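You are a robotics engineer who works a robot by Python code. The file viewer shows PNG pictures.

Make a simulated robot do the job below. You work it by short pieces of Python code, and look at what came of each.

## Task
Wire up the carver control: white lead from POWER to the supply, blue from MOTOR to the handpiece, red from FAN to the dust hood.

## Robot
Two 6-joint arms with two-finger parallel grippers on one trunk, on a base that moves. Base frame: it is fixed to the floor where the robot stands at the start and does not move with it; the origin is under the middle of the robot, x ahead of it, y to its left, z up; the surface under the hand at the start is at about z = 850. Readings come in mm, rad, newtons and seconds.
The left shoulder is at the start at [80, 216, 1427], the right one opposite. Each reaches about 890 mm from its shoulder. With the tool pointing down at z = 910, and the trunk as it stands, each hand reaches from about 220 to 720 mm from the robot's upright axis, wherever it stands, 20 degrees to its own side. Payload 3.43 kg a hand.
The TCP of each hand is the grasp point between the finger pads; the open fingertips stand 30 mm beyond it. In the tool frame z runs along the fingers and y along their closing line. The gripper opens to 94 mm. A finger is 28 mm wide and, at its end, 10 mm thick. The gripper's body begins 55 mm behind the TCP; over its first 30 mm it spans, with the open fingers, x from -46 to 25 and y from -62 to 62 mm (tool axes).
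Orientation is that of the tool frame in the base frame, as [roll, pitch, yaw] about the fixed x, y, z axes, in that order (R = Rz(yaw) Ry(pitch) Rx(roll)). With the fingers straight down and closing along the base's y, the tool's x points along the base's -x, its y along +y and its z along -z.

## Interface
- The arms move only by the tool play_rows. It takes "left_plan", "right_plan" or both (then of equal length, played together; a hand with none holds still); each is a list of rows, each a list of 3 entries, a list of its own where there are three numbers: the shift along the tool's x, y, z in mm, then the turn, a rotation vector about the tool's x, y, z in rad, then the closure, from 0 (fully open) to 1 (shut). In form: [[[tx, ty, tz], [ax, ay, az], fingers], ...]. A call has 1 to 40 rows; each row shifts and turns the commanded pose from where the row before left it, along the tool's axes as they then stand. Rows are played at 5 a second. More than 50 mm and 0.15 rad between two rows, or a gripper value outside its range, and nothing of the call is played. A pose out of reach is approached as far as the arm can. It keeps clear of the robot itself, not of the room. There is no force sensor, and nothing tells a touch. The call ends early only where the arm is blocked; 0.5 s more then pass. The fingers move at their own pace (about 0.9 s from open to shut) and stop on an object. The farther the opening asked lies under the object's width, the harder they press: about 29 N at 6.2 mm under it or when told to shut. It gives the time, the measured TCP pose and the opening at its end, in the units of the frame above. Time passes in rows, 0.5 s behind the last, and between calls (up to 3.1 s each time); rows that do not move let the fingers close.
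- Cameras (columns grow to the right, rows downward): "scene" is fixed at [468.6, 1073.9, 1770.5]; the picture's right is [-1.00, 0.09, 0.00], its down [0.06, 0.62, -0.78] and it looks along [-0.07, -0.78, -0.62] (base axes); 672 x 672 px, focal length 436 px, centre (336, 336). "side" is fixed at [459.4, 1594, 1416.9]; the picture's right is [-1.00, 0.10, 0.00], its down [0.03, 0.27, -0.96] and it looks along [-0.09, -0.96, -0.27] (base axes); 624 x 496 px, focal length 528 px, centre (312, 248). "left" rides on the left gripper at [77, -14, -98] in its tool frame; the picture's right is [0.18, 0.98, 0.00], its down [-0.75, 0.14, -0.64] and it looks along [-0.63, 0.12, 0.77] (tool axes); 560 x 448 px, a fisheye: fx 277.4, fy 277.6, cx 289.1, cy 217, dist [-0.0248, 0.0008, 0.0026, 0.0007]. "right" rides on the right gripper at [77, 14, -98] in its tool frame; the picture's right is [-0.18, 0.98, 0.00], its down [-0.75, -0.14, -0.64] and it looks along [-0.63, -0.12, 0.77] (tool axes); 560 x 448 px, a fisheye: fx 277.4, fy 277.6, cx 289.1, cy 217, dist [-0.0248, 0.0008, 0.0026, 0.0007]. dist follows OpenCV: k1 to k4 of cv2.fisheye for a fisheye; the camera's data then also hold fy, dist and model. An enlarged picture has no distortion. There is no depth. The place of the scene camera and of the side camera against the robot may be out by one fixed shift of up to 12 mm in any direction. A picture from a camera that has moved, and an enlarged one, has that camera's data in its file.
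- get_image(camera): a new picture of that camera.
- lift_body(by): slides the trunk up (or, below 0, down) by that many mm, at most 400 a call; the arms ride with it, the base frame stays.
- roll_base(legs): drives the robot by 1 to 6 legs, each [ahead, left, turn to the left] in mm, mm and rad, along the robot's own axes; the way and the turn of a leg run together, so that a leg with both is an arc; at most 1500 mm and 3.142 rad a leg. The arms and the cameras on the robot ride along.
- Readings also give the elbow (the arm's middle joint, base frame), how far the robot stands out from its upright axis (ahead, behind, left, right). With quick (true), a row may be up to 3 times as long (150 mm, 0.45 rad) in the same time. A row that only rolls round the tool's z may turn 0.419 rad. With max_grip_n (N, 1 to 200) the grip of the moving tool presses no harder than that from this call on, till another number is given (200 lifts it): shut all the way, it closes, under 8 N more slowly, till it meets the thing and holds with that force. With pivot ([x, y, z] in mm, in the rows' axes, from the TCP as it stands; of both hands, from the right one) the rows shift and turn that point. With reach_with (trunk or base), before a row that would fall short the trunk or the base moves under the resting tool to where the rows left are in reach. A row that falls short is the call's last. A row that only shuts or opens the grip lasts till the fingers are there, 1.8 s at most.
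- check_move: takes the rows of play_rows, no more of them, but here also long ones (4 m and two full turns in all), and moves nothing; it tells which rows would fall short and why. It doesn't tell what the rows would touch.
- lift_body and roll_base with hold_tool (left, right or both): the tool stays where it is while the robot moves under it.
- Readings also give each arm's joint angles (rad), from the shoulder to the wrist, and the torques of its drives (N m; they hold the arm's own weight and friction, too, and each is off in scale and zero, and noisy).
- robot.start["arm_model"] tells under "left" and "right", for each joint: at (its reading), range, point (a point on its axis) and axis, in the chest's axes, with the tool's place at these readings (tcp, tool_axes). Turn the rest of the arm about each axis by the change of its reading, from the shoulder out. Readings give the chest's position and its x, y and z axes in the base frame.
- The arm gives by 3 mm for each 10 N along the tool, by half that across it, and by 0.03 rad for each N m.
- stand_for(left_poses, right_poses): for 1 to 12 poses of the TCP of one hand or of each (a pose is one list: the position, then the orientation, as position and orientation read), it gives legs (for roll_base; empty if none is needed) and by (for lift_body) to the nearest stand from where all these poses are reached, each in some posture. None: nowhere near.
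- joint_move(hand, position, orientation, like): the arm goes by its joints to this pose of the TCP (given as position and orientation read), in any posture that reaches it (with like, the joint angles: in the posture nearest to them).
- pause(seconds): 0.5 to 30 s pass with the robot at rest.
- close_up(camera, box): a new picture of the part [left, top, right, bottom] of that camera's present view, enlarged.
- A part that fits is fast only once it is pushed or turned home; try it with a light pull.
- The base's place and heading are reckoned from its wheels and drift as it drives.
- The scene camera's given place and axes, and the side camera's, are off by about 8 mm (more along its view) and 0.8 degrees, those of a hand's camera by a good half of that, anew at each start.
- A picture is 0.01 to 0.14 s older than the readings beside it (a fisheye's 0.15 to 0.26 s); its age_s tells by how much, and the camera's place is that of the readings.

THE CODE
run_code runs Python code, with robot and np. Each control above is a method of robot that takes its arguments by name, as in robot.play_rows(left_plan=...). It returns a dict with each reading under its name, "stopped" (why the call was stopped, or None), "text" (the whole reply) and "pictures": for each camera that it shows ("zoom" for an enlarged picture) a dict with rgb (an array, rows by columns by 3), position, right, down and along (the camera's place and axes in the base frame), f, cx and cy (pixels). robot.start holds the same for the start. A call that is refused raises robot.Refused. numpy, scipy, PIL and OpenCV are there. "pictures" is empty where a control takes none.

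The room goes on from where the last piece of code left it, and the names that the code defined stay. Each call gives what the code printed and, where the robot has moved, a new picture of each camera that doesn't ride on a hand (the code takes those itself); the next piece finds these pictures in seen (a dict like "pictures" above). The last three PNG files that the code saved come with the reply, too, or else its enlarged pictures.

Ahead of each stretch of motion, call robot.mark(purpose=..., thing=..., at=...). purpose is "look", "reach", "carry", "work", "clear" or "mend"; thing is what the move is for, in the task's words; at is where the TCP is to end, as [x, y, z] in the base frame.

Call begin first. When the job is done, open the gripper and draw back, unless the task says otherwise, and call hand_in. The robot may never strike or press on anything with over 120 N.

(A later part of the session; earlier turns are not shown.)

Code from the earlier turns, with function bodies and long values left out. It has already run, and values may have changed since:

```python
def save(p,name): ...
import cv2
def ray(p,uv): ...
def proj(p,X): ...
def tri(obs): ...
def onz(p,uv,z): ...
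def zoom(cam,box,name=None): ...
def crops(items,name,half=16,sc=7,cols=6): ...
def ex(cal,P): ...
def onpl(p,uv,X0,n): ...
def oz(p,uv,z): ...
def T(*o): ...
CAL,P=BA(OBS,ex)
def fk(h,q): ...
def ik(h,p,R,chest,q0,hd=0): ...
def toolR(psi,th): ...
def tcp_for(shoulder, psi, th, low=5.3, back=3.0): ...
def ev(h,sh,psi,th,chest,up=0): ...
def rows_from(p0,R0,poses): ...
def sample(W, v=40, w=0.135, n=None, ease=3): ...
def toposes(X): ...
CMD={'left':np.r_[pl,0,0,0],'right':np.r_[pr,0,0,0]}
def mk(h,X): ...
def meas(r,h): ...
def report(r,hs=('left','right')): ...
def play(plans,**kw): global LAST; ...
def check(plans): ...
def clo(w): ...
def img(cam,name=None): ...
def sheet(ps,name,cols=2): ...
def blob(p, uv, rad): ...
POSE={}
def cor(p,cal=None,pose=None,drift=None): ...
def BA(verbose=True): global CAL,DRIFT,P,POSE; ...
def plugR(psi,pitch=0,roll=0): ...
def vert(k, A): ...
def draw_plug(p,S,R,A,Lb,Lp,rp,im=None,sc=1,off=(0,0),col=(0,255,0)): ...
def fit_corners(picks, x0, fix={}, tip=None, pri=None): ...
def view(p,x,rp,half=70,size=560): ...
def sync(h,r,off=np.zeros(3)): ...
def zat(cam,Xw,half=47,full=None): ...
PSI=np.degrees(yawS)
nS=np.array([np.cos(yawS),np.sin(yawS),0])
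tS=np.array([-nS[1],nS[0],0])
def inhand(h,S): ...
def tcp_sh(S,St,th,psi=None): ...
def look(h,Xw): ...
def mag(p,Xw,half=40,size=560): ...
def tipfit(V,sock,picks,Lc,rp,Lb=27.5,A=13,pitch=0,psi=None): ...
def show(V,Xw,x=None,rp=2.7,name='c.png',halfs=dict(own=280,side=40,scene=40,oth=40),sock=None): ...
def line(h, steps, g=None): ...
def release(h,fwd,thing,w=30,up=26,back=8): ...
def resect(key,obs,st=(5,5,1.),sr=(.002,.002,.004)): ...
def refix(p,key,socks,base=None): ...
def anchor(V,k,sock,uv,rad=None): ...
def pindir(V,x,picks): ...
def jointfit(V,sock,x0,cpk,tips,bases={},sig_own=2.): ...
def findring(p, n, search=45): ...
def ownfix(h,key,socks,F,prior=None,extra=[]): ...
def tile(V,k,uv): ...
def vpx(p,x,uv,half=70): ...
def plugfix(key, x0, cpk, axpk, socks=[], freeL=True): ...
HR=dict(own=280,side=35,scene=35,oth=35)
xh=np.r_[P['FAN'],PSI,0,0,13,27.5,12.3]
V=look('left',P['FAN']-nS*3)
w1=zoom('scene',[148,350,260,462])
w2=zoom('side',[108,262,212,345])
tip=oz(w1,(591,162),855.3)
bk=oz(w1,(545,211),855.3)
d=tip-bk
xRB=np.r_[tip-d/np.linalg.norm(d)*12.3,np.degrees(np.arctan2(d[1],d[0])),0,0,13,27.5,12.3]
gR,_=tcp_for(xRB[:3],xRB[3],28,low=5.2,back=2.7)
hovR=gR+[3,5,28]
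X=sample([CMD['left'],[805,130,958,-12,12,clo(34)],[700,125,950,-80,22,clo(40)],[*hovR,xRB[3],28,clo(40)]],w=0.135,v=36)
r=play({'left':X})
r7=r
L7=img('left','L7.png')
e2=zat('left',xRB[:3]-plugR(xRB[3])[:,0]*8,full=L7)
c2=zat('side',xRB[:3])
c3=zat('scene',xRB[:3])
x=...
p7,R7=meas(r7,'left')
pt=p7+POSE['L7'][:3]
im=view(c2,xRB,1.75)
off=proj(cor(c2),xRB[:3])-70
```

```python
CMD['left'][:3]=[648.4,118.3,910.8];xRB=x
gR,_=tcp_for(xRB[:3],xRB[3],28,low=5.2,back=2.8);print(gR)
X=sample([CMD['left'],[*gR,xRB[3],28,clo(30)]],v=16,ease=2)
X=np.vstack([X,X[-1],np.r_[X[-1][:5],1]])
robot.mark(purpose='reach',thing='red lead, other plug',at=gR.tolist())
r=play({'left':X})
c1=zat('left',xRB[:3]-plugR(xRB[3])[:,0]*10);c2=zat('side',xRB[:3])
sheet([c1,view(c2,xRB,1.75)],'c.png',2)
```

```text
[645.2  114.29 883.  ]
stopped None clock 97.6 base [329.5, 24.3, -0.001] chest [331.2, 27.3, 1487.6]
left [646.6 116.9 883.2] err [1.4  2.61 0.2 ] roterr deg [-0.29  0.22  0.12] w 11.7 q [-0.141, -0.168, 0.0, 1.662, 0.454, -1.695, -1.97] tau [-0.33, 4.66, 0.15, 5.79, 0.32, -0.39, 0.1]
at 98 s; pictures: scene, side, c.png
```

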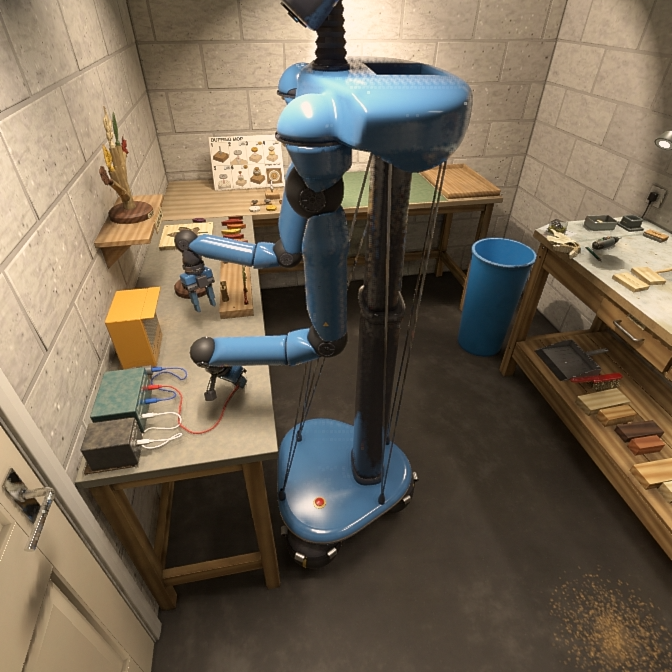

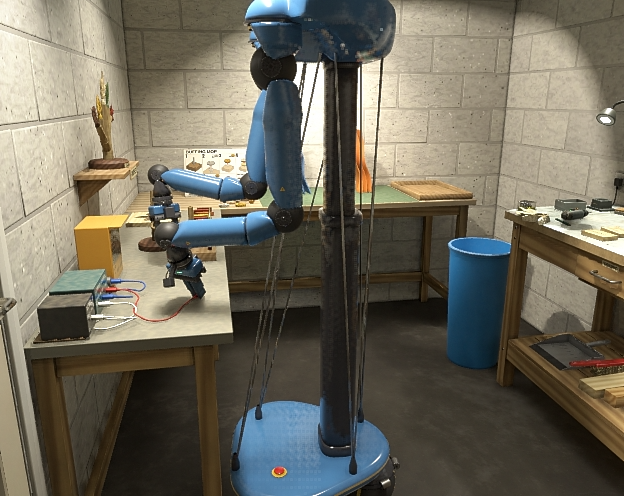

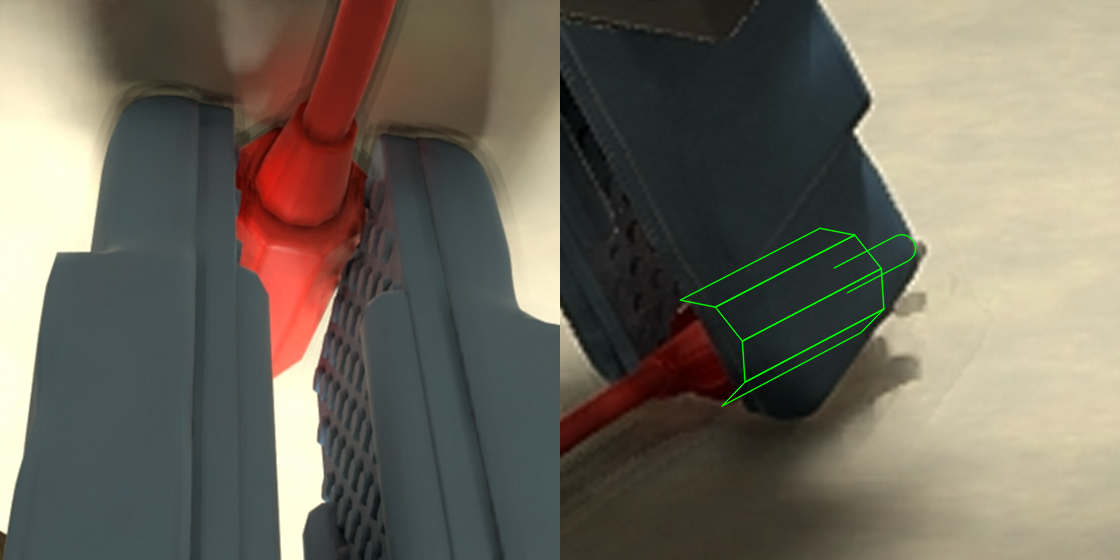

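```python
St=inhand('left',xRB[:3]);print(St)
pre=tcp_sh(P['HOOD']-nS*19.1+[0,0,.5],St,28);print(pre)
c=CMD['left']
X=sample([c,[650,112,915,-116,28,1],[730,40,950,-66,28,1],[815,-18,938,-12,28,1],[848,-25,919,3,28,1],[*pre,PSI,28,1]],w=0.11,v=20)
print(len(X));check({'left':X})
robot.mark(purpose='carry',thing='red lead plug to the dust hood',at=pre.tolist())
r=play({'left':X})
HR2=dict(own=280,side=35,scene=35,oth=60)
V=look('left',P['HOOD']-nS*8);show(V,P['HOOD']-nS*8,sock='HOOD',rp=1.75,halfs=HR2)
w1=zoom('scene',[125,345,237,457],'w1.png')
```

```text
[-12.74   0.    38.33]
[858.62 -24.45 917.32]
24
every row is in reach
stopped None clock 102.8 base [329.4, 24.3, -0.001] chest [331.3, 27.4, 1487.6]
left [862.2 -20.2 917.9] err [3.58 4.25 0.58] roterr deg [-0.3   0.18  0.08] w 11.7 q [-0.646, 0.264, 0.0, 1.272, -0.344, -1.185, 0.815] tau [-0.71, 13.69, -0.03, 6.41, -0.54, 0.32, 0.1]
at 103 s; pictures: scene, side, own.png, c.png, w1.png
```

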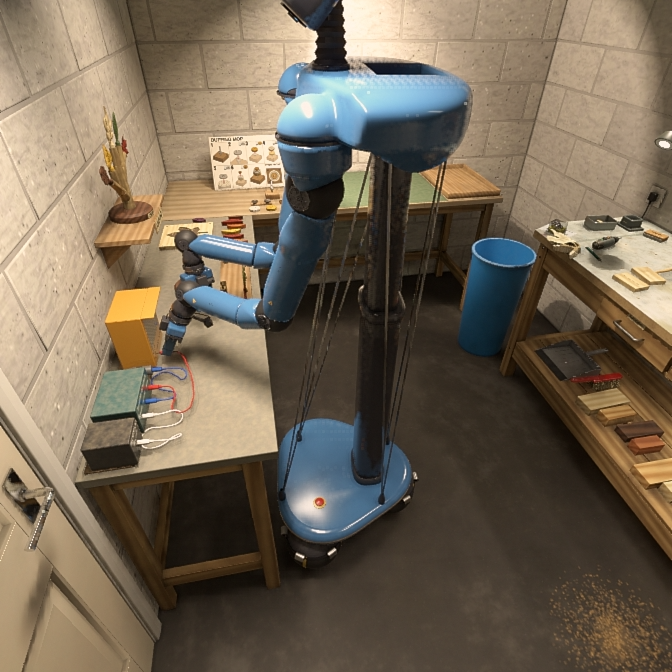

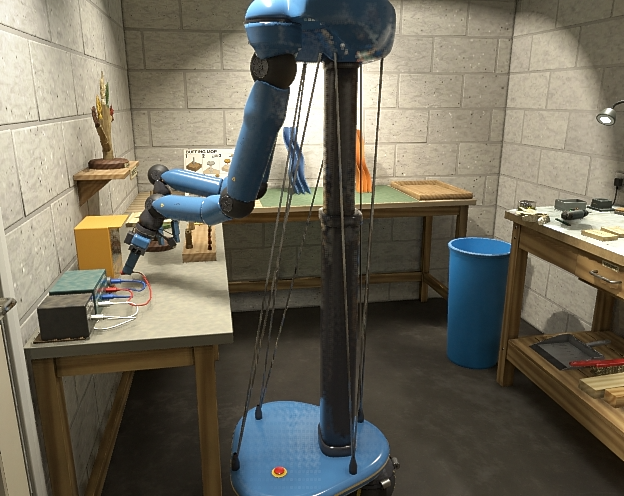

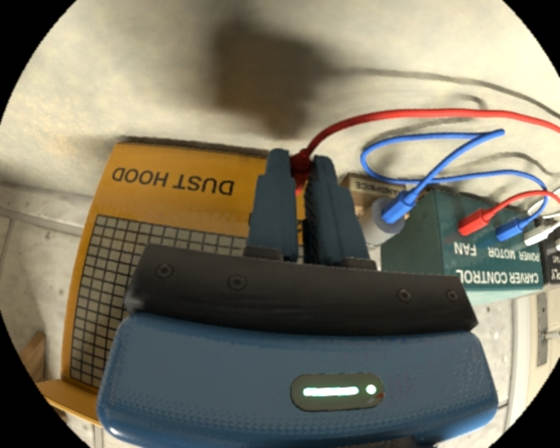

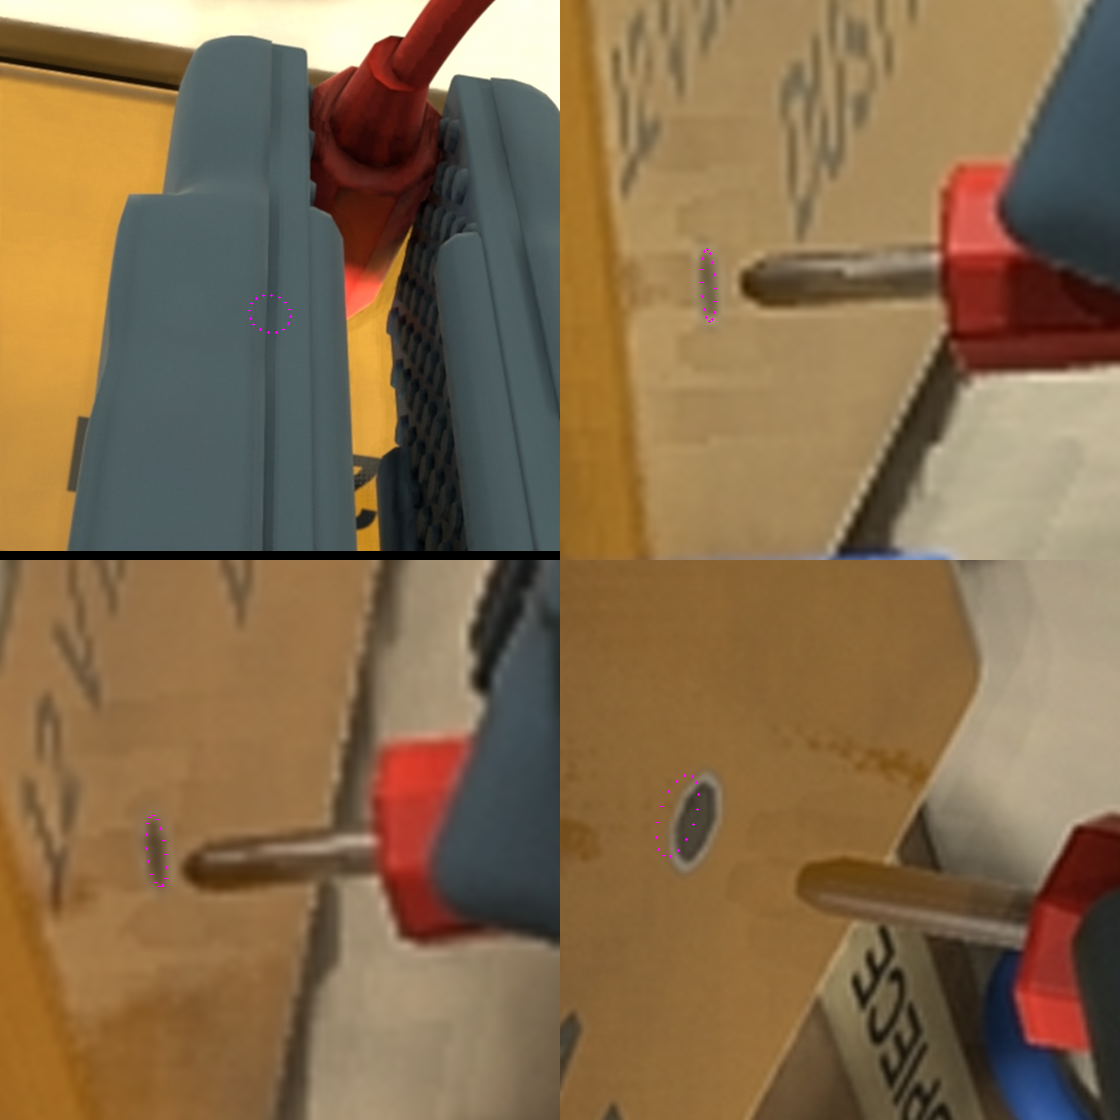

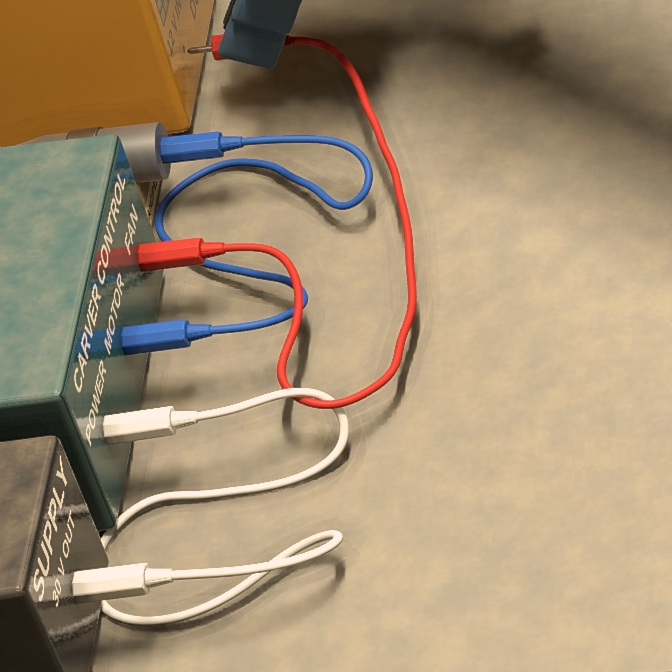

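```python
anchor(V,'oth','HOOD',(136,261),13)
tips=dict(side=(209,282),scene=(211,309),oth=(275,323));bases=dict(side=(370,271),scene=(360,292),oth=(455,356))
x=tipfit(V,'HOOD',tips,12.3,1.75)
x=pindir(V,x,bases)
show(V,P['HOOD']-nS*8,x,1.75,sock='HOOD',halfs=HR2)
```

```text
anchor oth [3.84 1.32]
tip centre [901.42 -16.51 889.82] res [0.6  0.87 1.45] gap 3.257374330852806 left 4.07857508436416 up 0.8546735702353772
  without side [3.46 4.09 0.61]
  without scene [3.67 4.06 0.71]
  without oth [2.71 4.36 1.4 ]
pin yaw off 3.224838118067683 pitch -1.0699344199794345 [-2.03  1.3  -0.98  1.61 -0.36]
at 103 s; pictures: c.png
```

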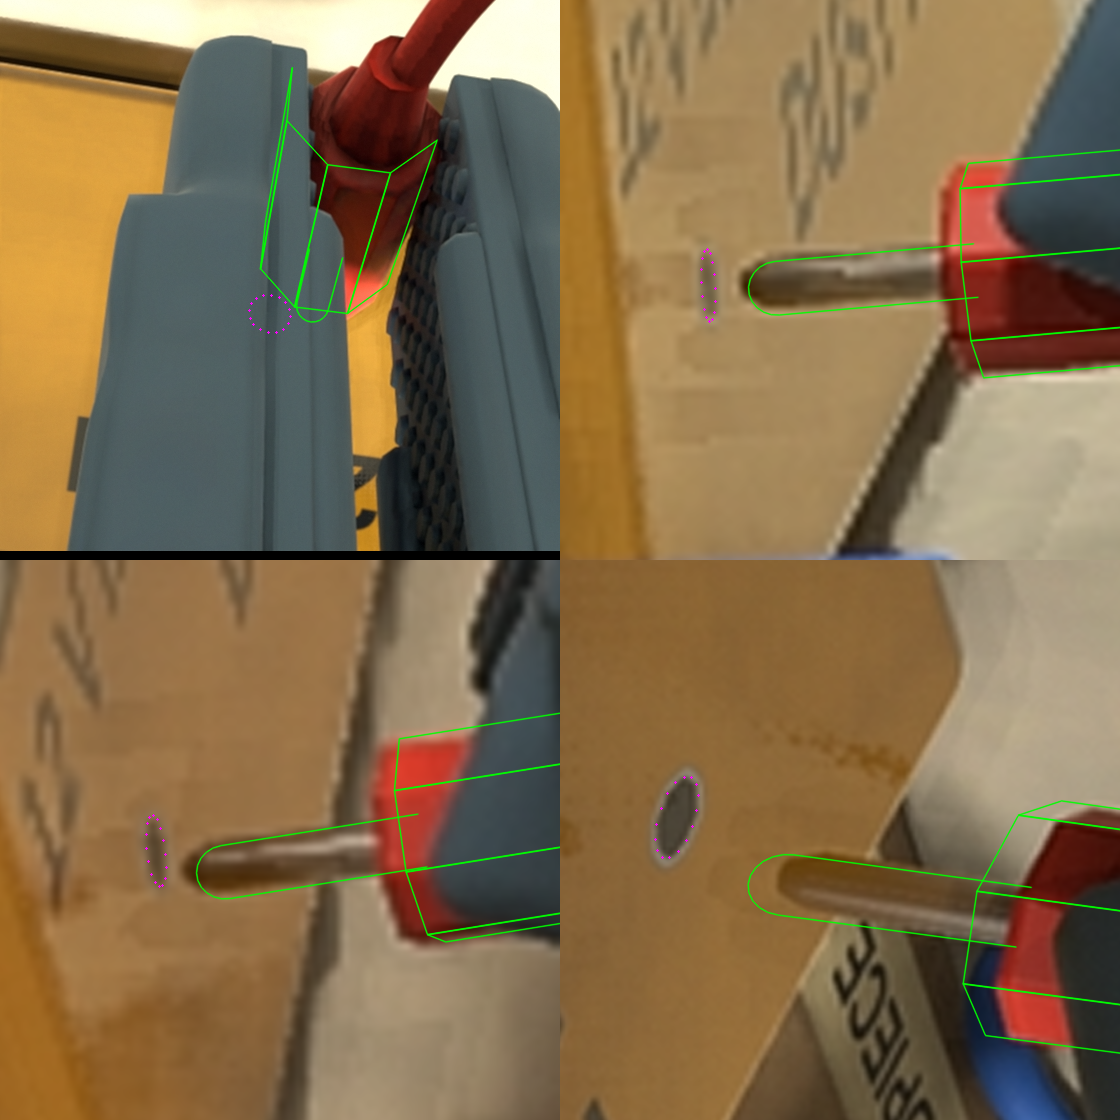

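```python
V=look('left',P['HOOD']-nS*8);show(V,P['HOOD']-nS*8,x,sock='HOOD',rp=1.75,halfs=HR2)
print({k:(V[k]['position'],V[k]['age_s'],V[k]['f']) for k in('own','oth','side','scene')})
```

```text
{'own': (array([750.9, -44.7, 968.5]), 0.217, 1591.7), 'oth': (array([ 813.5, -284.3, 1045.1]), 0.205, 963.6), 'side': (array([ 459.4, 1594. , 1416.9]), 0.129, 3155.8), 'scene': (array([ 468.6, 1073.9, 1770.5]), 0.114, 2613.9)}
at 103 s; pictures: own.png, c.png
```

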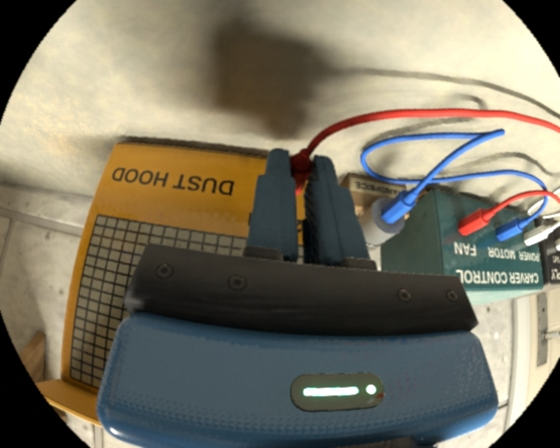

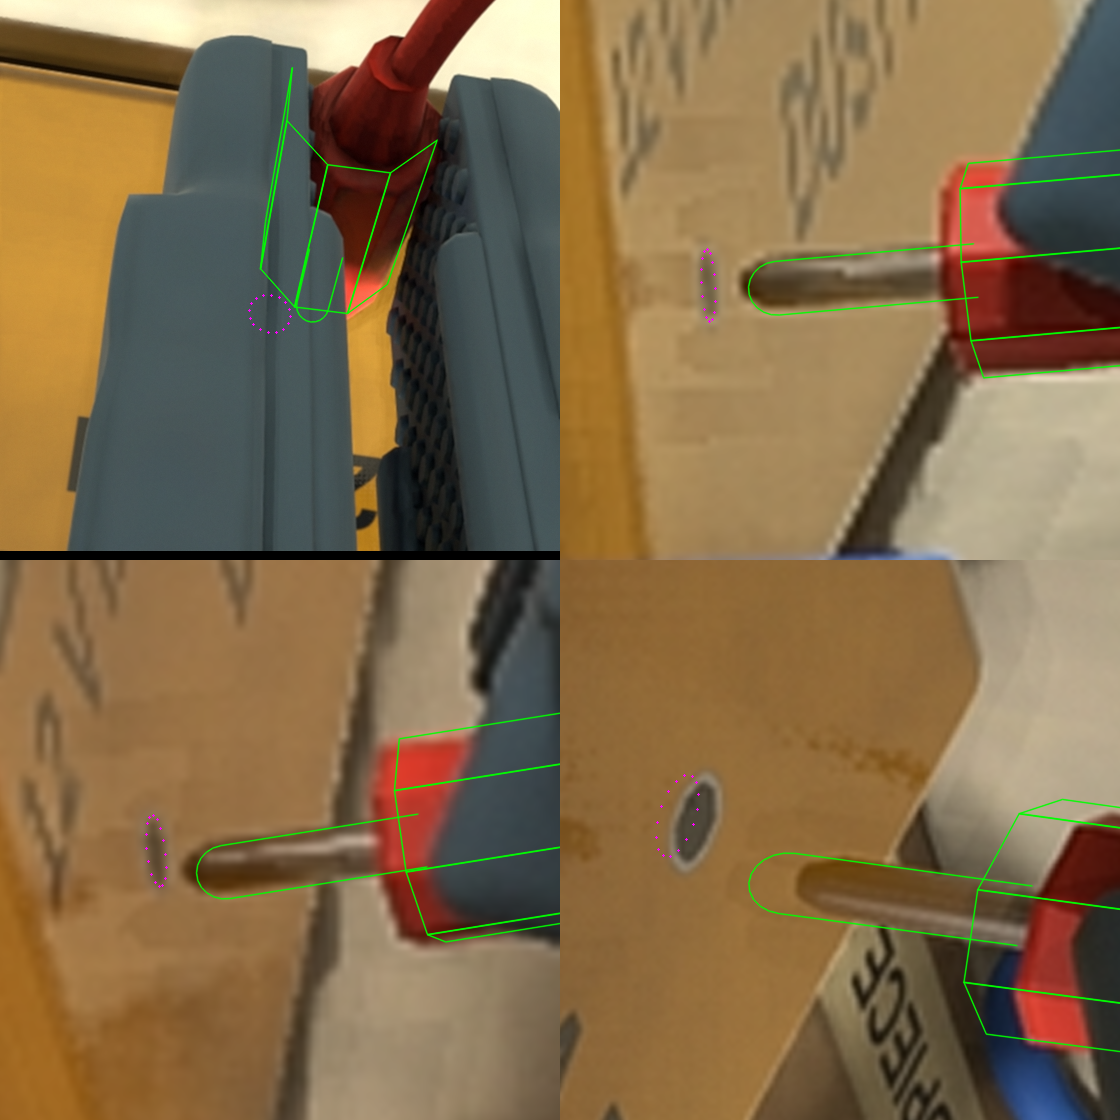

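```python
r=robot.pause(seconds=0.5);report(r,['left'])
V=look('left',P['HOOD']-nS*8);show(V,P['HOOD']-nS*8,None,sock='HOOD',rp=1.75,halfs=HR2)
```

```text
stopped None clock 103.3 base [329.4, 24.3, -0.001] chest [331.2, 27.3, 1487.6]
left [861.9 -20.4 918.1] err [3.28 4.05 0.78] roterr deg [-0.3   0.18  0.08] w 11.7 q [-0.648, 0.264, 0.0, 1.274, -0.344, -1.185, 0.815] tau [-0.19, 13.17, -0.01, 7.16, -0.37, 0.38, 0.09]
at 103 s; pictures: scene, side, own.png, c.png
```

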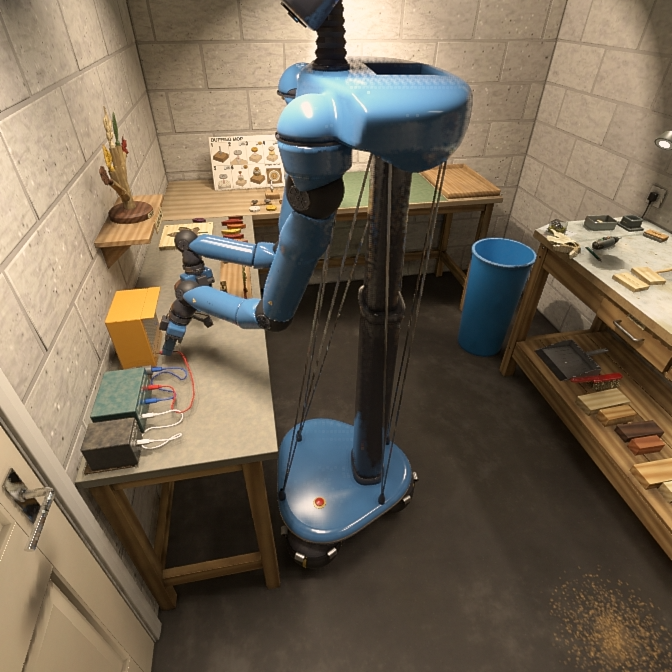

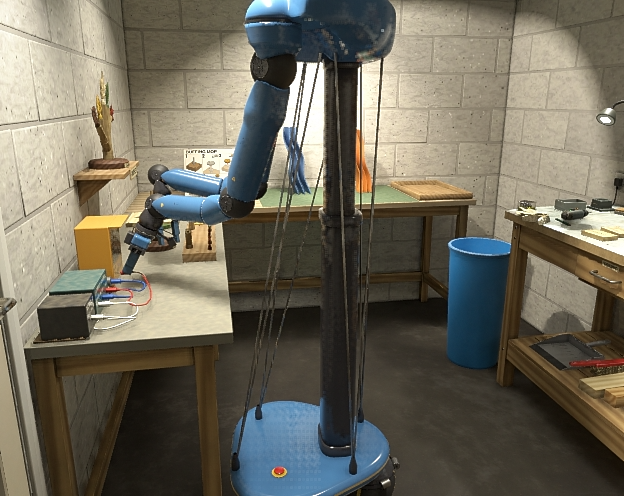

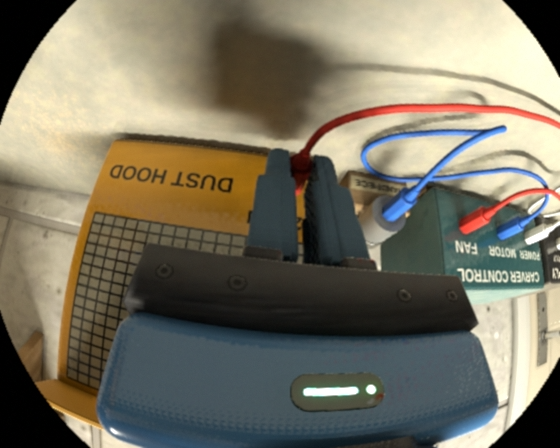

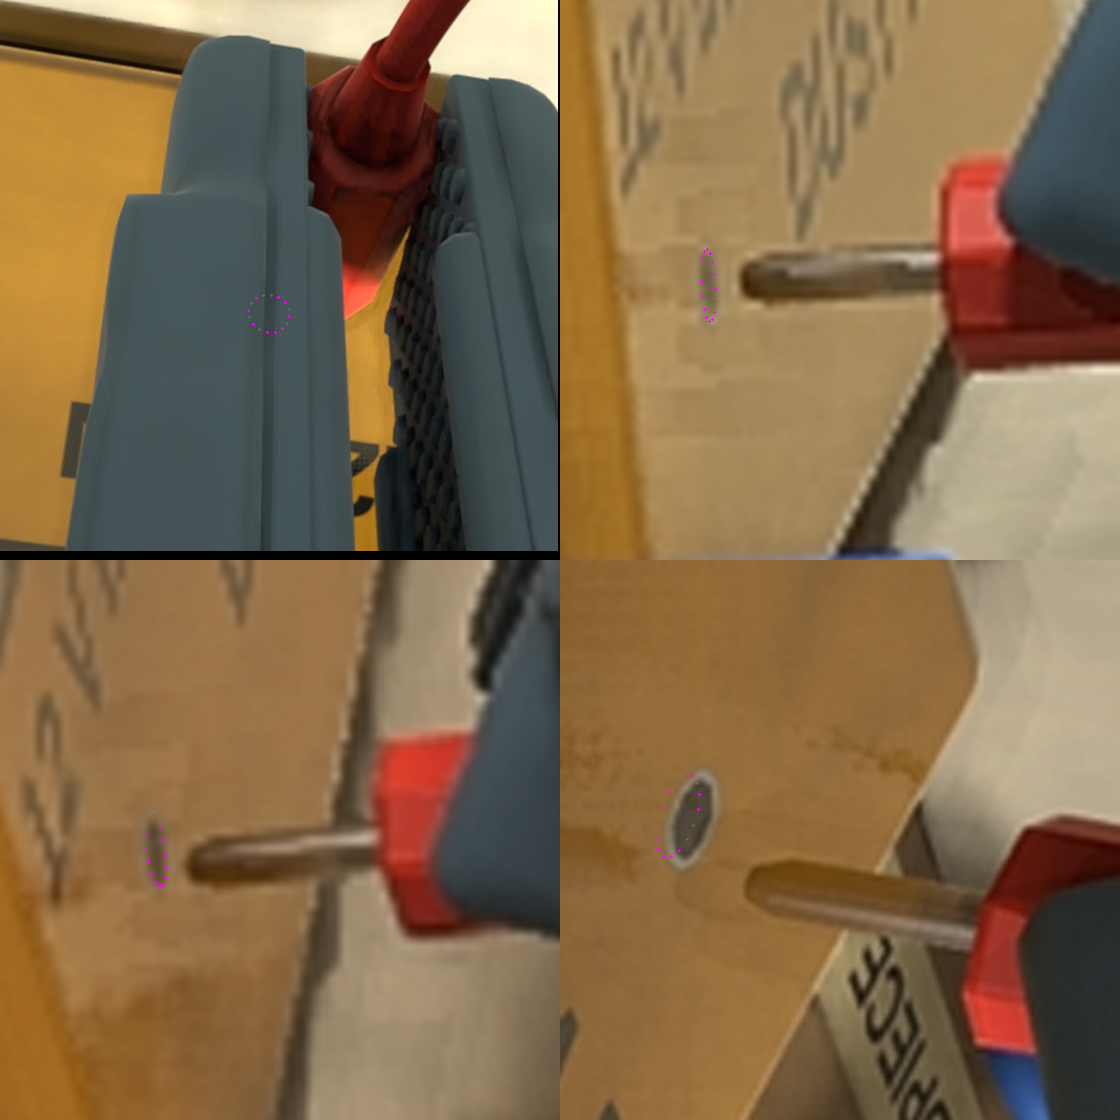

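```python
anchor(V,'oth','HOOD',(132,260),13)
tips=dict(side=(208,278),scene=(213,303),oth=(222,325));bases=dict(side=(370,268),scene=(360,287),oth=(405,359))
x=tipfit(V,'HOOD',tips,12.3,1.75)
x=pindir(V,x,bases)
c=x[:3]+plugR(*x[3:6])[:,0]*12.3;e=c-P['HOOD'];gap=-(e@nS)-1.75;l,u=-(e@tS),-e[2];print(gap,l,u)
assert 2<gap<4 and -5<l<-3
a=gap-1.6
X=line('left',[(a*.4,l*.6,u*.6),(a,l,u),(a,l,u),(a,l,u)])
robot.mark(purpose='carry',thing='red lead plug to the dust hood',at=X[-1][:3].tolist())
r=play({'left':X})
x1=x.copy();x1[:3]+=nS*a+tS*l+[0,0,u]
V=look('left',P['HOOD']-nS*8);show(V,P['HOOD']-nS*8,None,sock='HOOD',rp=1.75,halfs=HR2)
```

```text
anchor oth [3.11 0.73]
tip centre [902.13 -17.02 890.27] res [0.1  0.08 0.03] gap 2.5932000149134753 left 3.5057261846388856 up 1.3044498435673404
  without side [2.54 3.55 1.26]
  without scene [2.63 3.38 1.34]
  without oth [2.69 3.85 1.49]
pin yaw off -2.1029767618759383 pitch -1.2653262401060934 [-0.25  0.48  0.23 -1.05 -0.42]
2.5932000149134753 -3.5057261846388856 -1.3044498435673404
stopped None clock 104.1 base [329.5, 24.3, -0.001] chest [331.2, 27.3, 1487.6]
left [863.4 -23.6 918.1] err [3.48 4.25 2.08] roterr deg [-0.3   0.18  0.08] w 11.7 q [-0.651, 0.272, 0.0, 1.258, -0.346, -1.182, 0.822] tau [-0.72, 13.39, 0.15, 7.23, -0.45, 0.34, 0.08]
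at 104 s; pictures: scene, side, own.png, c.png
```

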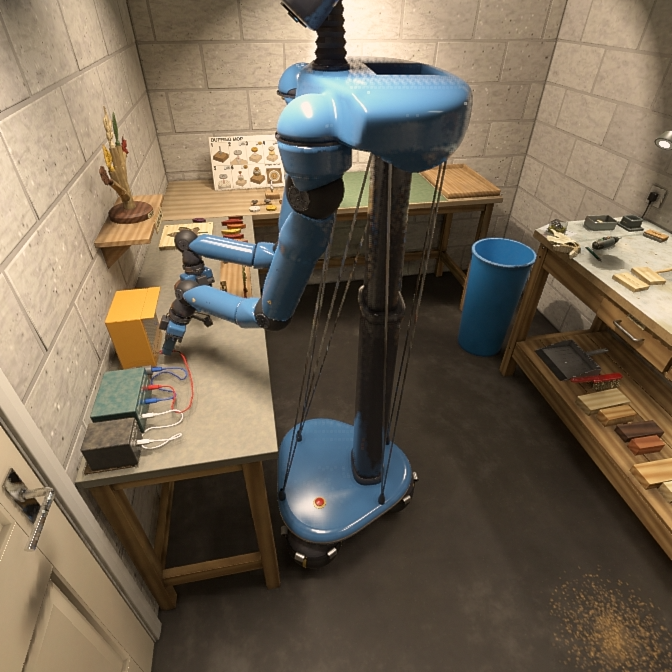

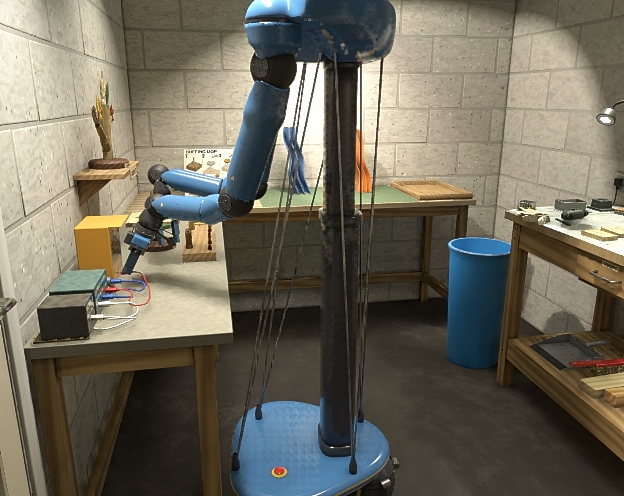

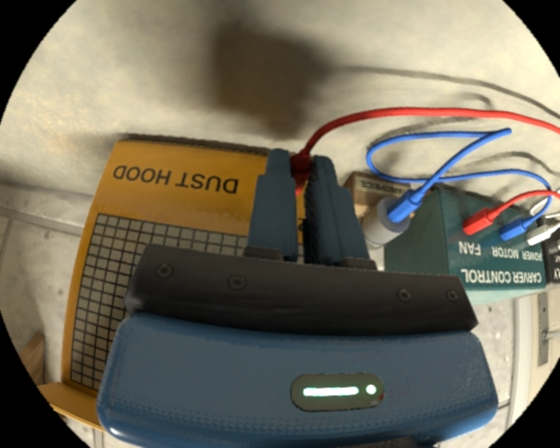

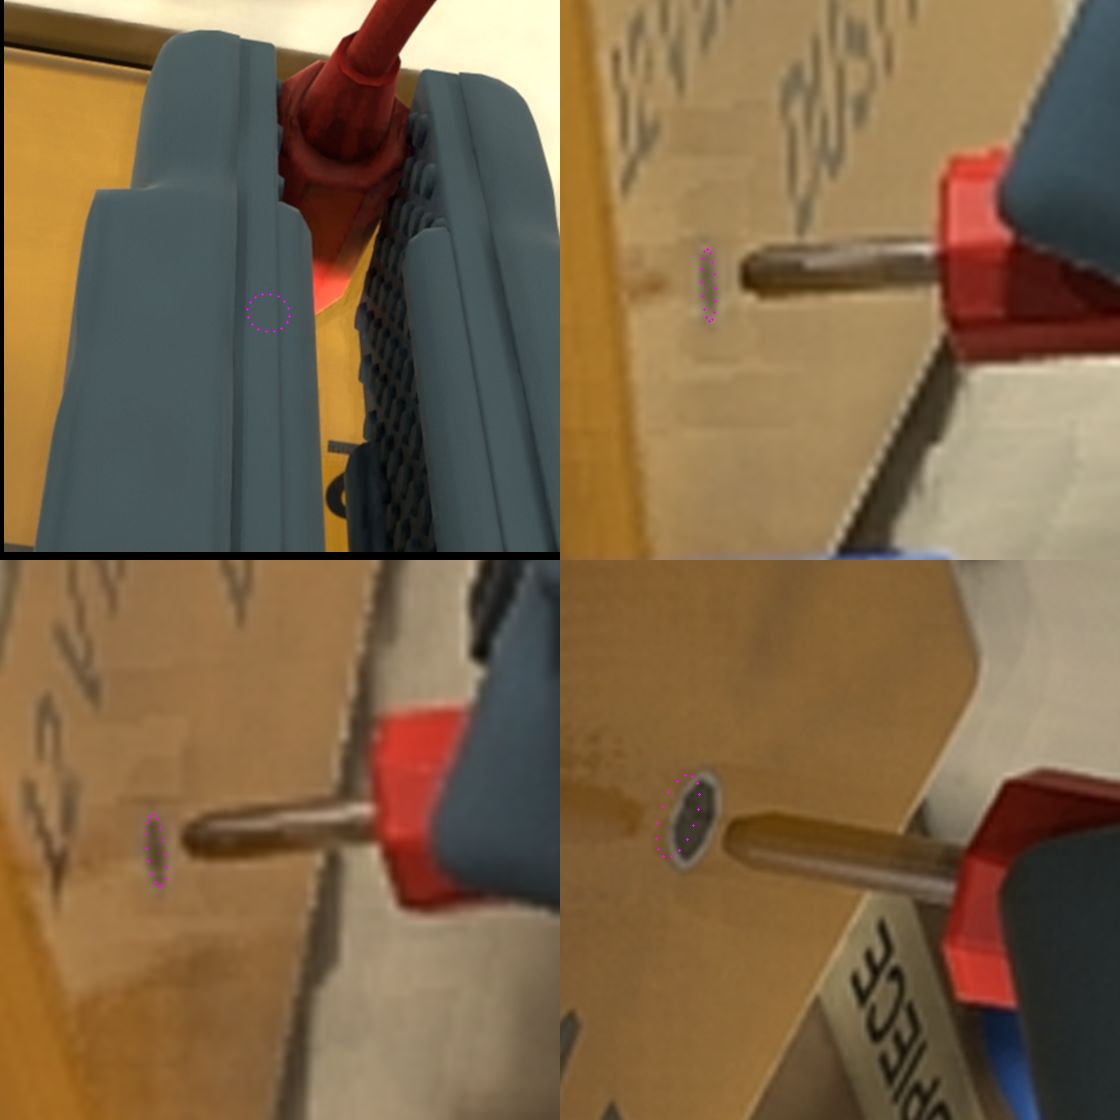

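```python
anchor(V,'oth','HOOD',(134,261),13)
x=tipfit(V,'HOOD',dict(side=(207,272),scene=(209,276),oth=(202,279)),12.3,1.75)
x=pindir(V,x,dict(side=(370,261),scene=(360,261),oth=(385,313)))
show(V,P['HOOD']-nS*8,x,1.75,sock='HOOD',halfs=HR2)
```

```text
anchor oth [3.6  0.73]
tip centre [903.18 -20.5  889.63] res [0.13 0.13 0.  ] gap 1.8556627630136893 left -0.05036811447494671 up 0.6709845525087985
  without side [ 1.79 -0.02  0.68]
  without scene [ 1.93 -0.1   0.67]
  without oth [ 1.86 -0.04  0.68]
pin yaw off -2.156970984708258 pitch -1.1719592853209149 [-0.23  0.46  0.24 -1.08 -0.39]
at 104 s; pictures: c.png
```

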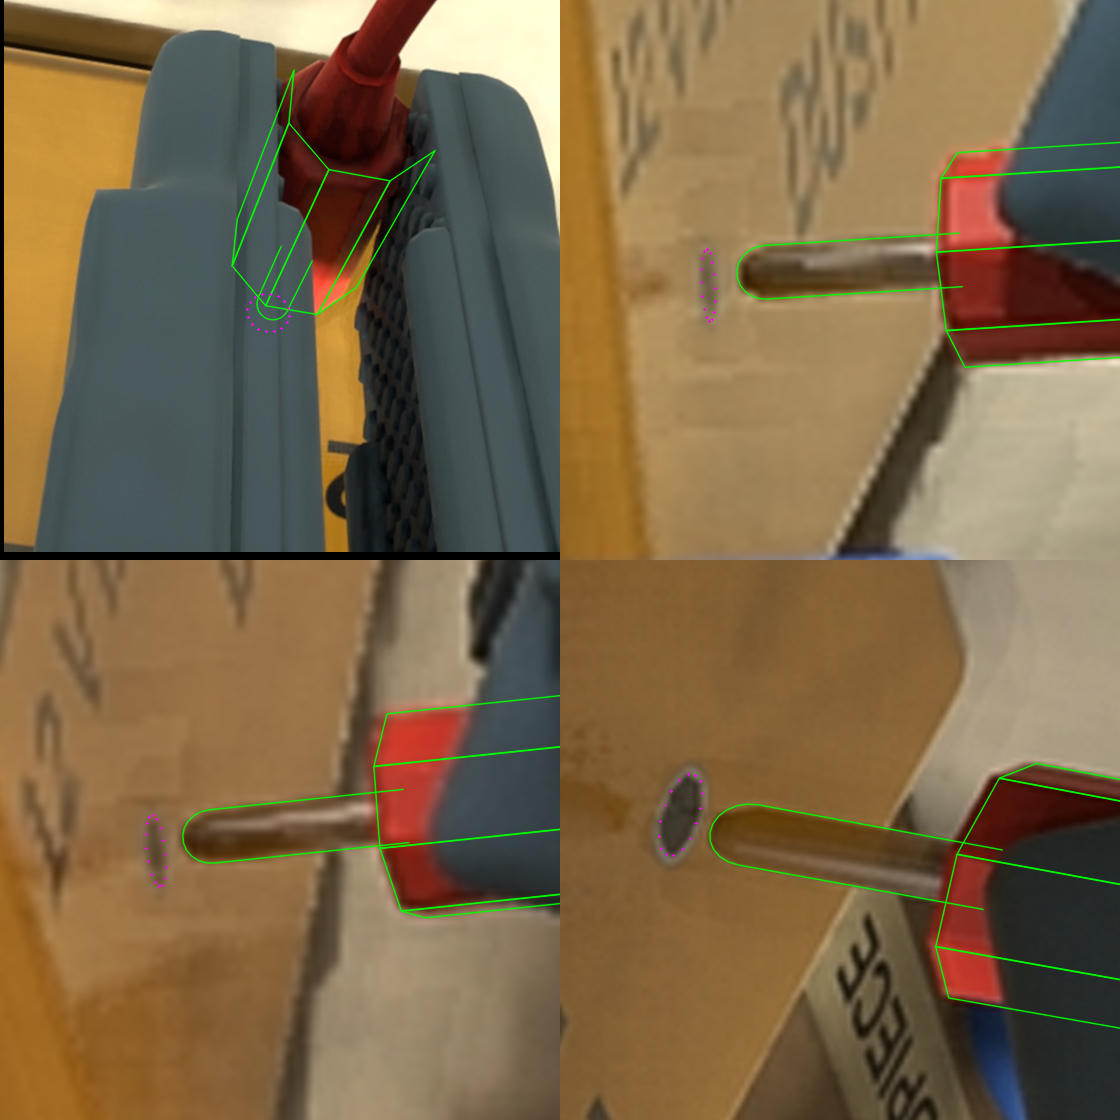

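```python
D=15.9;l,u=0.,-.75
X=line('left',[(a,l,u) for a in (.7,2.3,5,8.5,12.5,D+1,D+4.5,D+8,D+10.8)])
robot.mark(purpose='work',thing='red lead plug into the dust hood',at=(CMD['left'][:3]+nS*D).tolist())
r=play({'left':X})
V=look('left',P['HOOD']-nS*3)
xh=np.r_[P['HOOD'],PSI,0,0,13,27.5,12.3];show(V,P['HOOD']-nS*3,xh,1.75,sock='HOOD',halfs=HR2)
w2=zoom('side',[70,190,174,273],'w2.png')
```

```text
stopped None clock 106.3 base [329.2, 24.2, -0.001] chest [325.5, 25.4, 1488.2]
left [879.3 -24.  915.7] err [-7.21  1.46  0.43] roterr deg [-0.27  0.94  0.08] w 11.6 q [-0.62, 0.33, 0.0, 1.171, -0.326, -1.154, 0.794] tau [5.03, 20.14, -0.01, 9.15, -2.53, 2.45, 0.06]
at 106 s; pictures: scene, side, own.png, c.png, w2.png
```

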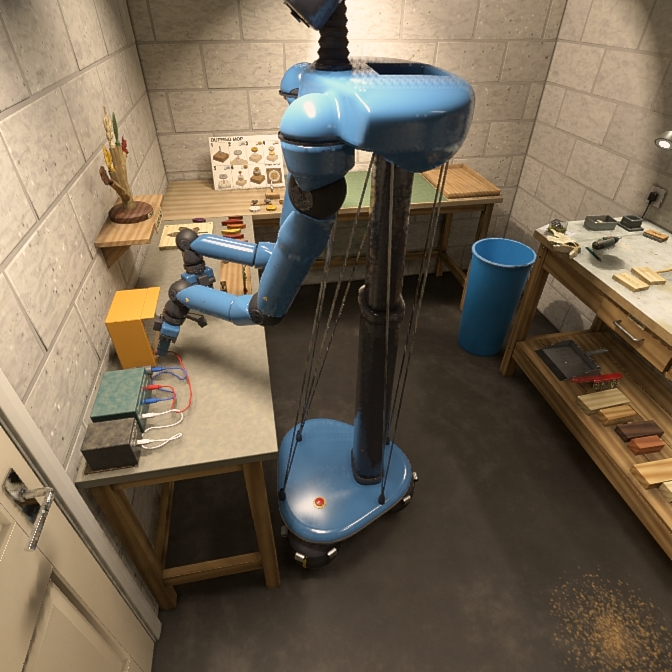

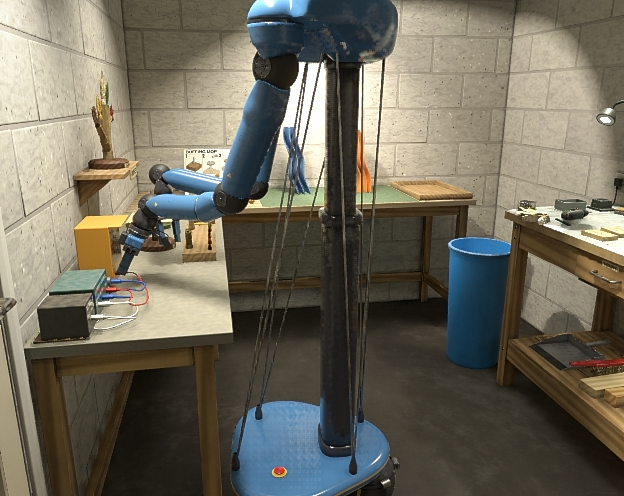

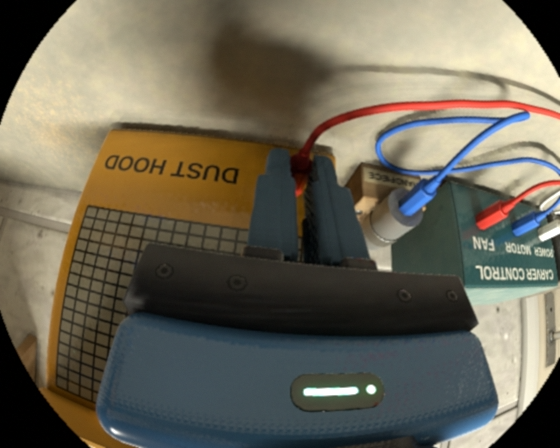

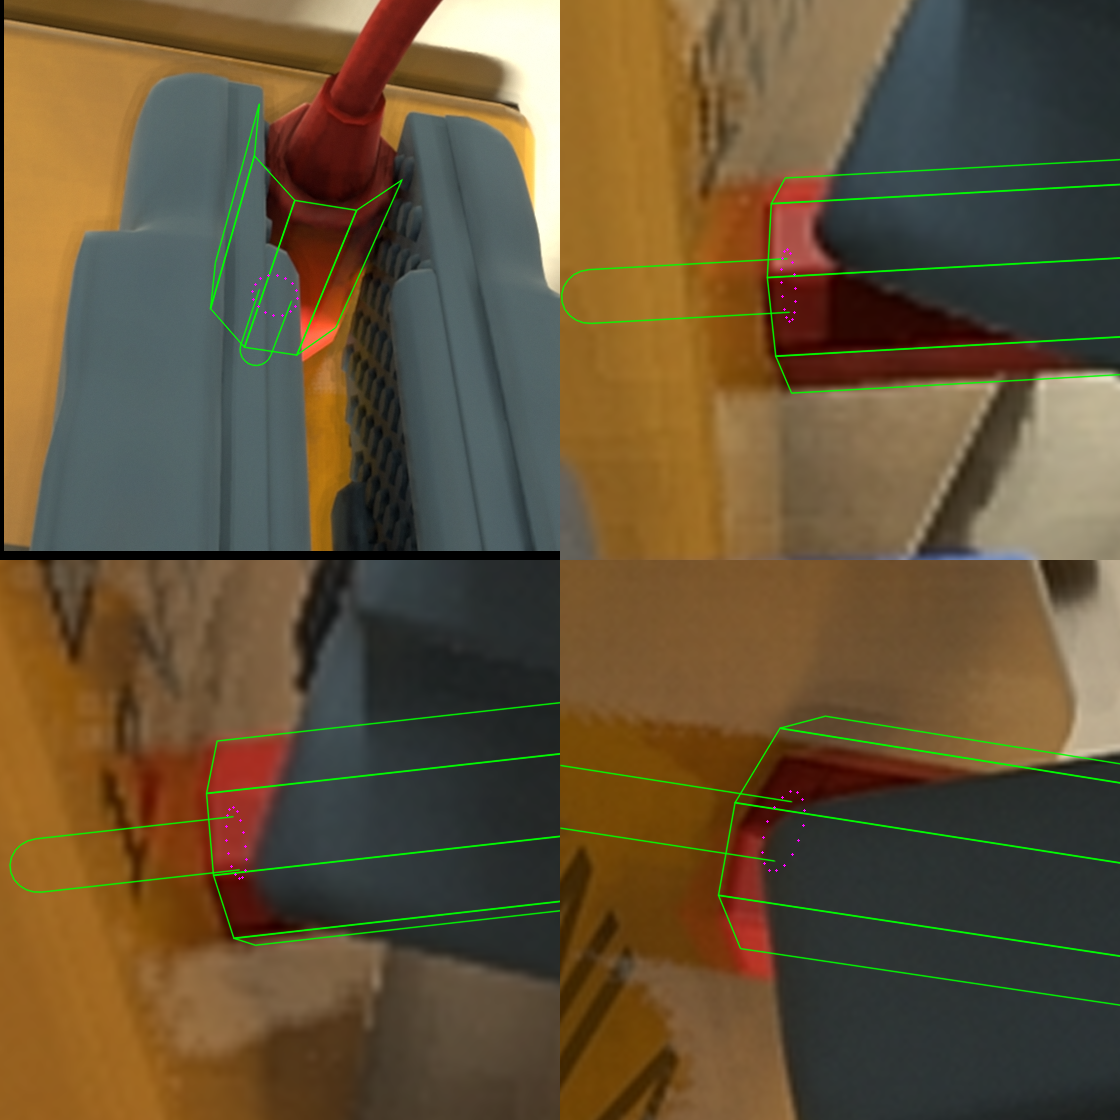

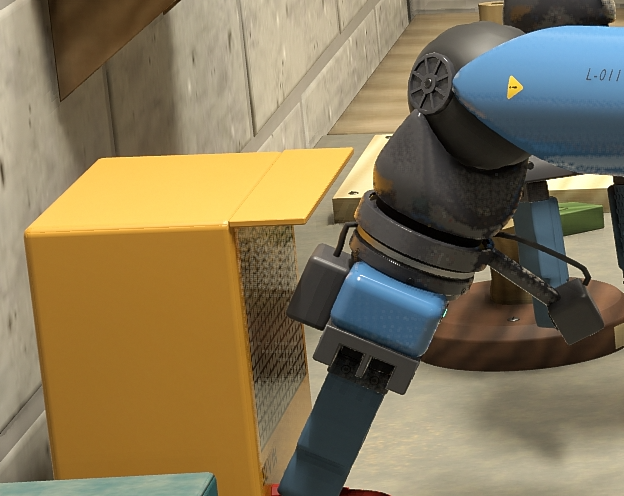

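```python
X=line('left',[(a,0,0) for a in (-5.5,-11,-14.5)])
robot.mark(purpose='work',thing='red lead plug, light pull at the dust hood',at=(X[-1][:3]+nS*3.7).tolist())
r=play({'left':X})
V=look('left',P['HOOD']-nS*3);show(V,P['HOOD']-nS*3,xh,1.75,sock='HOOD',halfs=HR2)
```

```text
stopped None clock 107.1 base [328.2, 24.9, -0.003] chest [332.9, 27.0, 1488.0]
left [878.8 -23.2 916.6] err [6.73 3.56 1.33] roterr deg [-0.44 -0.46  0.09] w 11.6 q [-0.635, 0.302, 0.0, 1.208, -0.351, -1.143, 0.817] tau [-2.72, 8.88, -0.12, 3.92, 0.67, -0.96, 0.11]
at 107 s; pictures: scene, side, own.png, c.png
```

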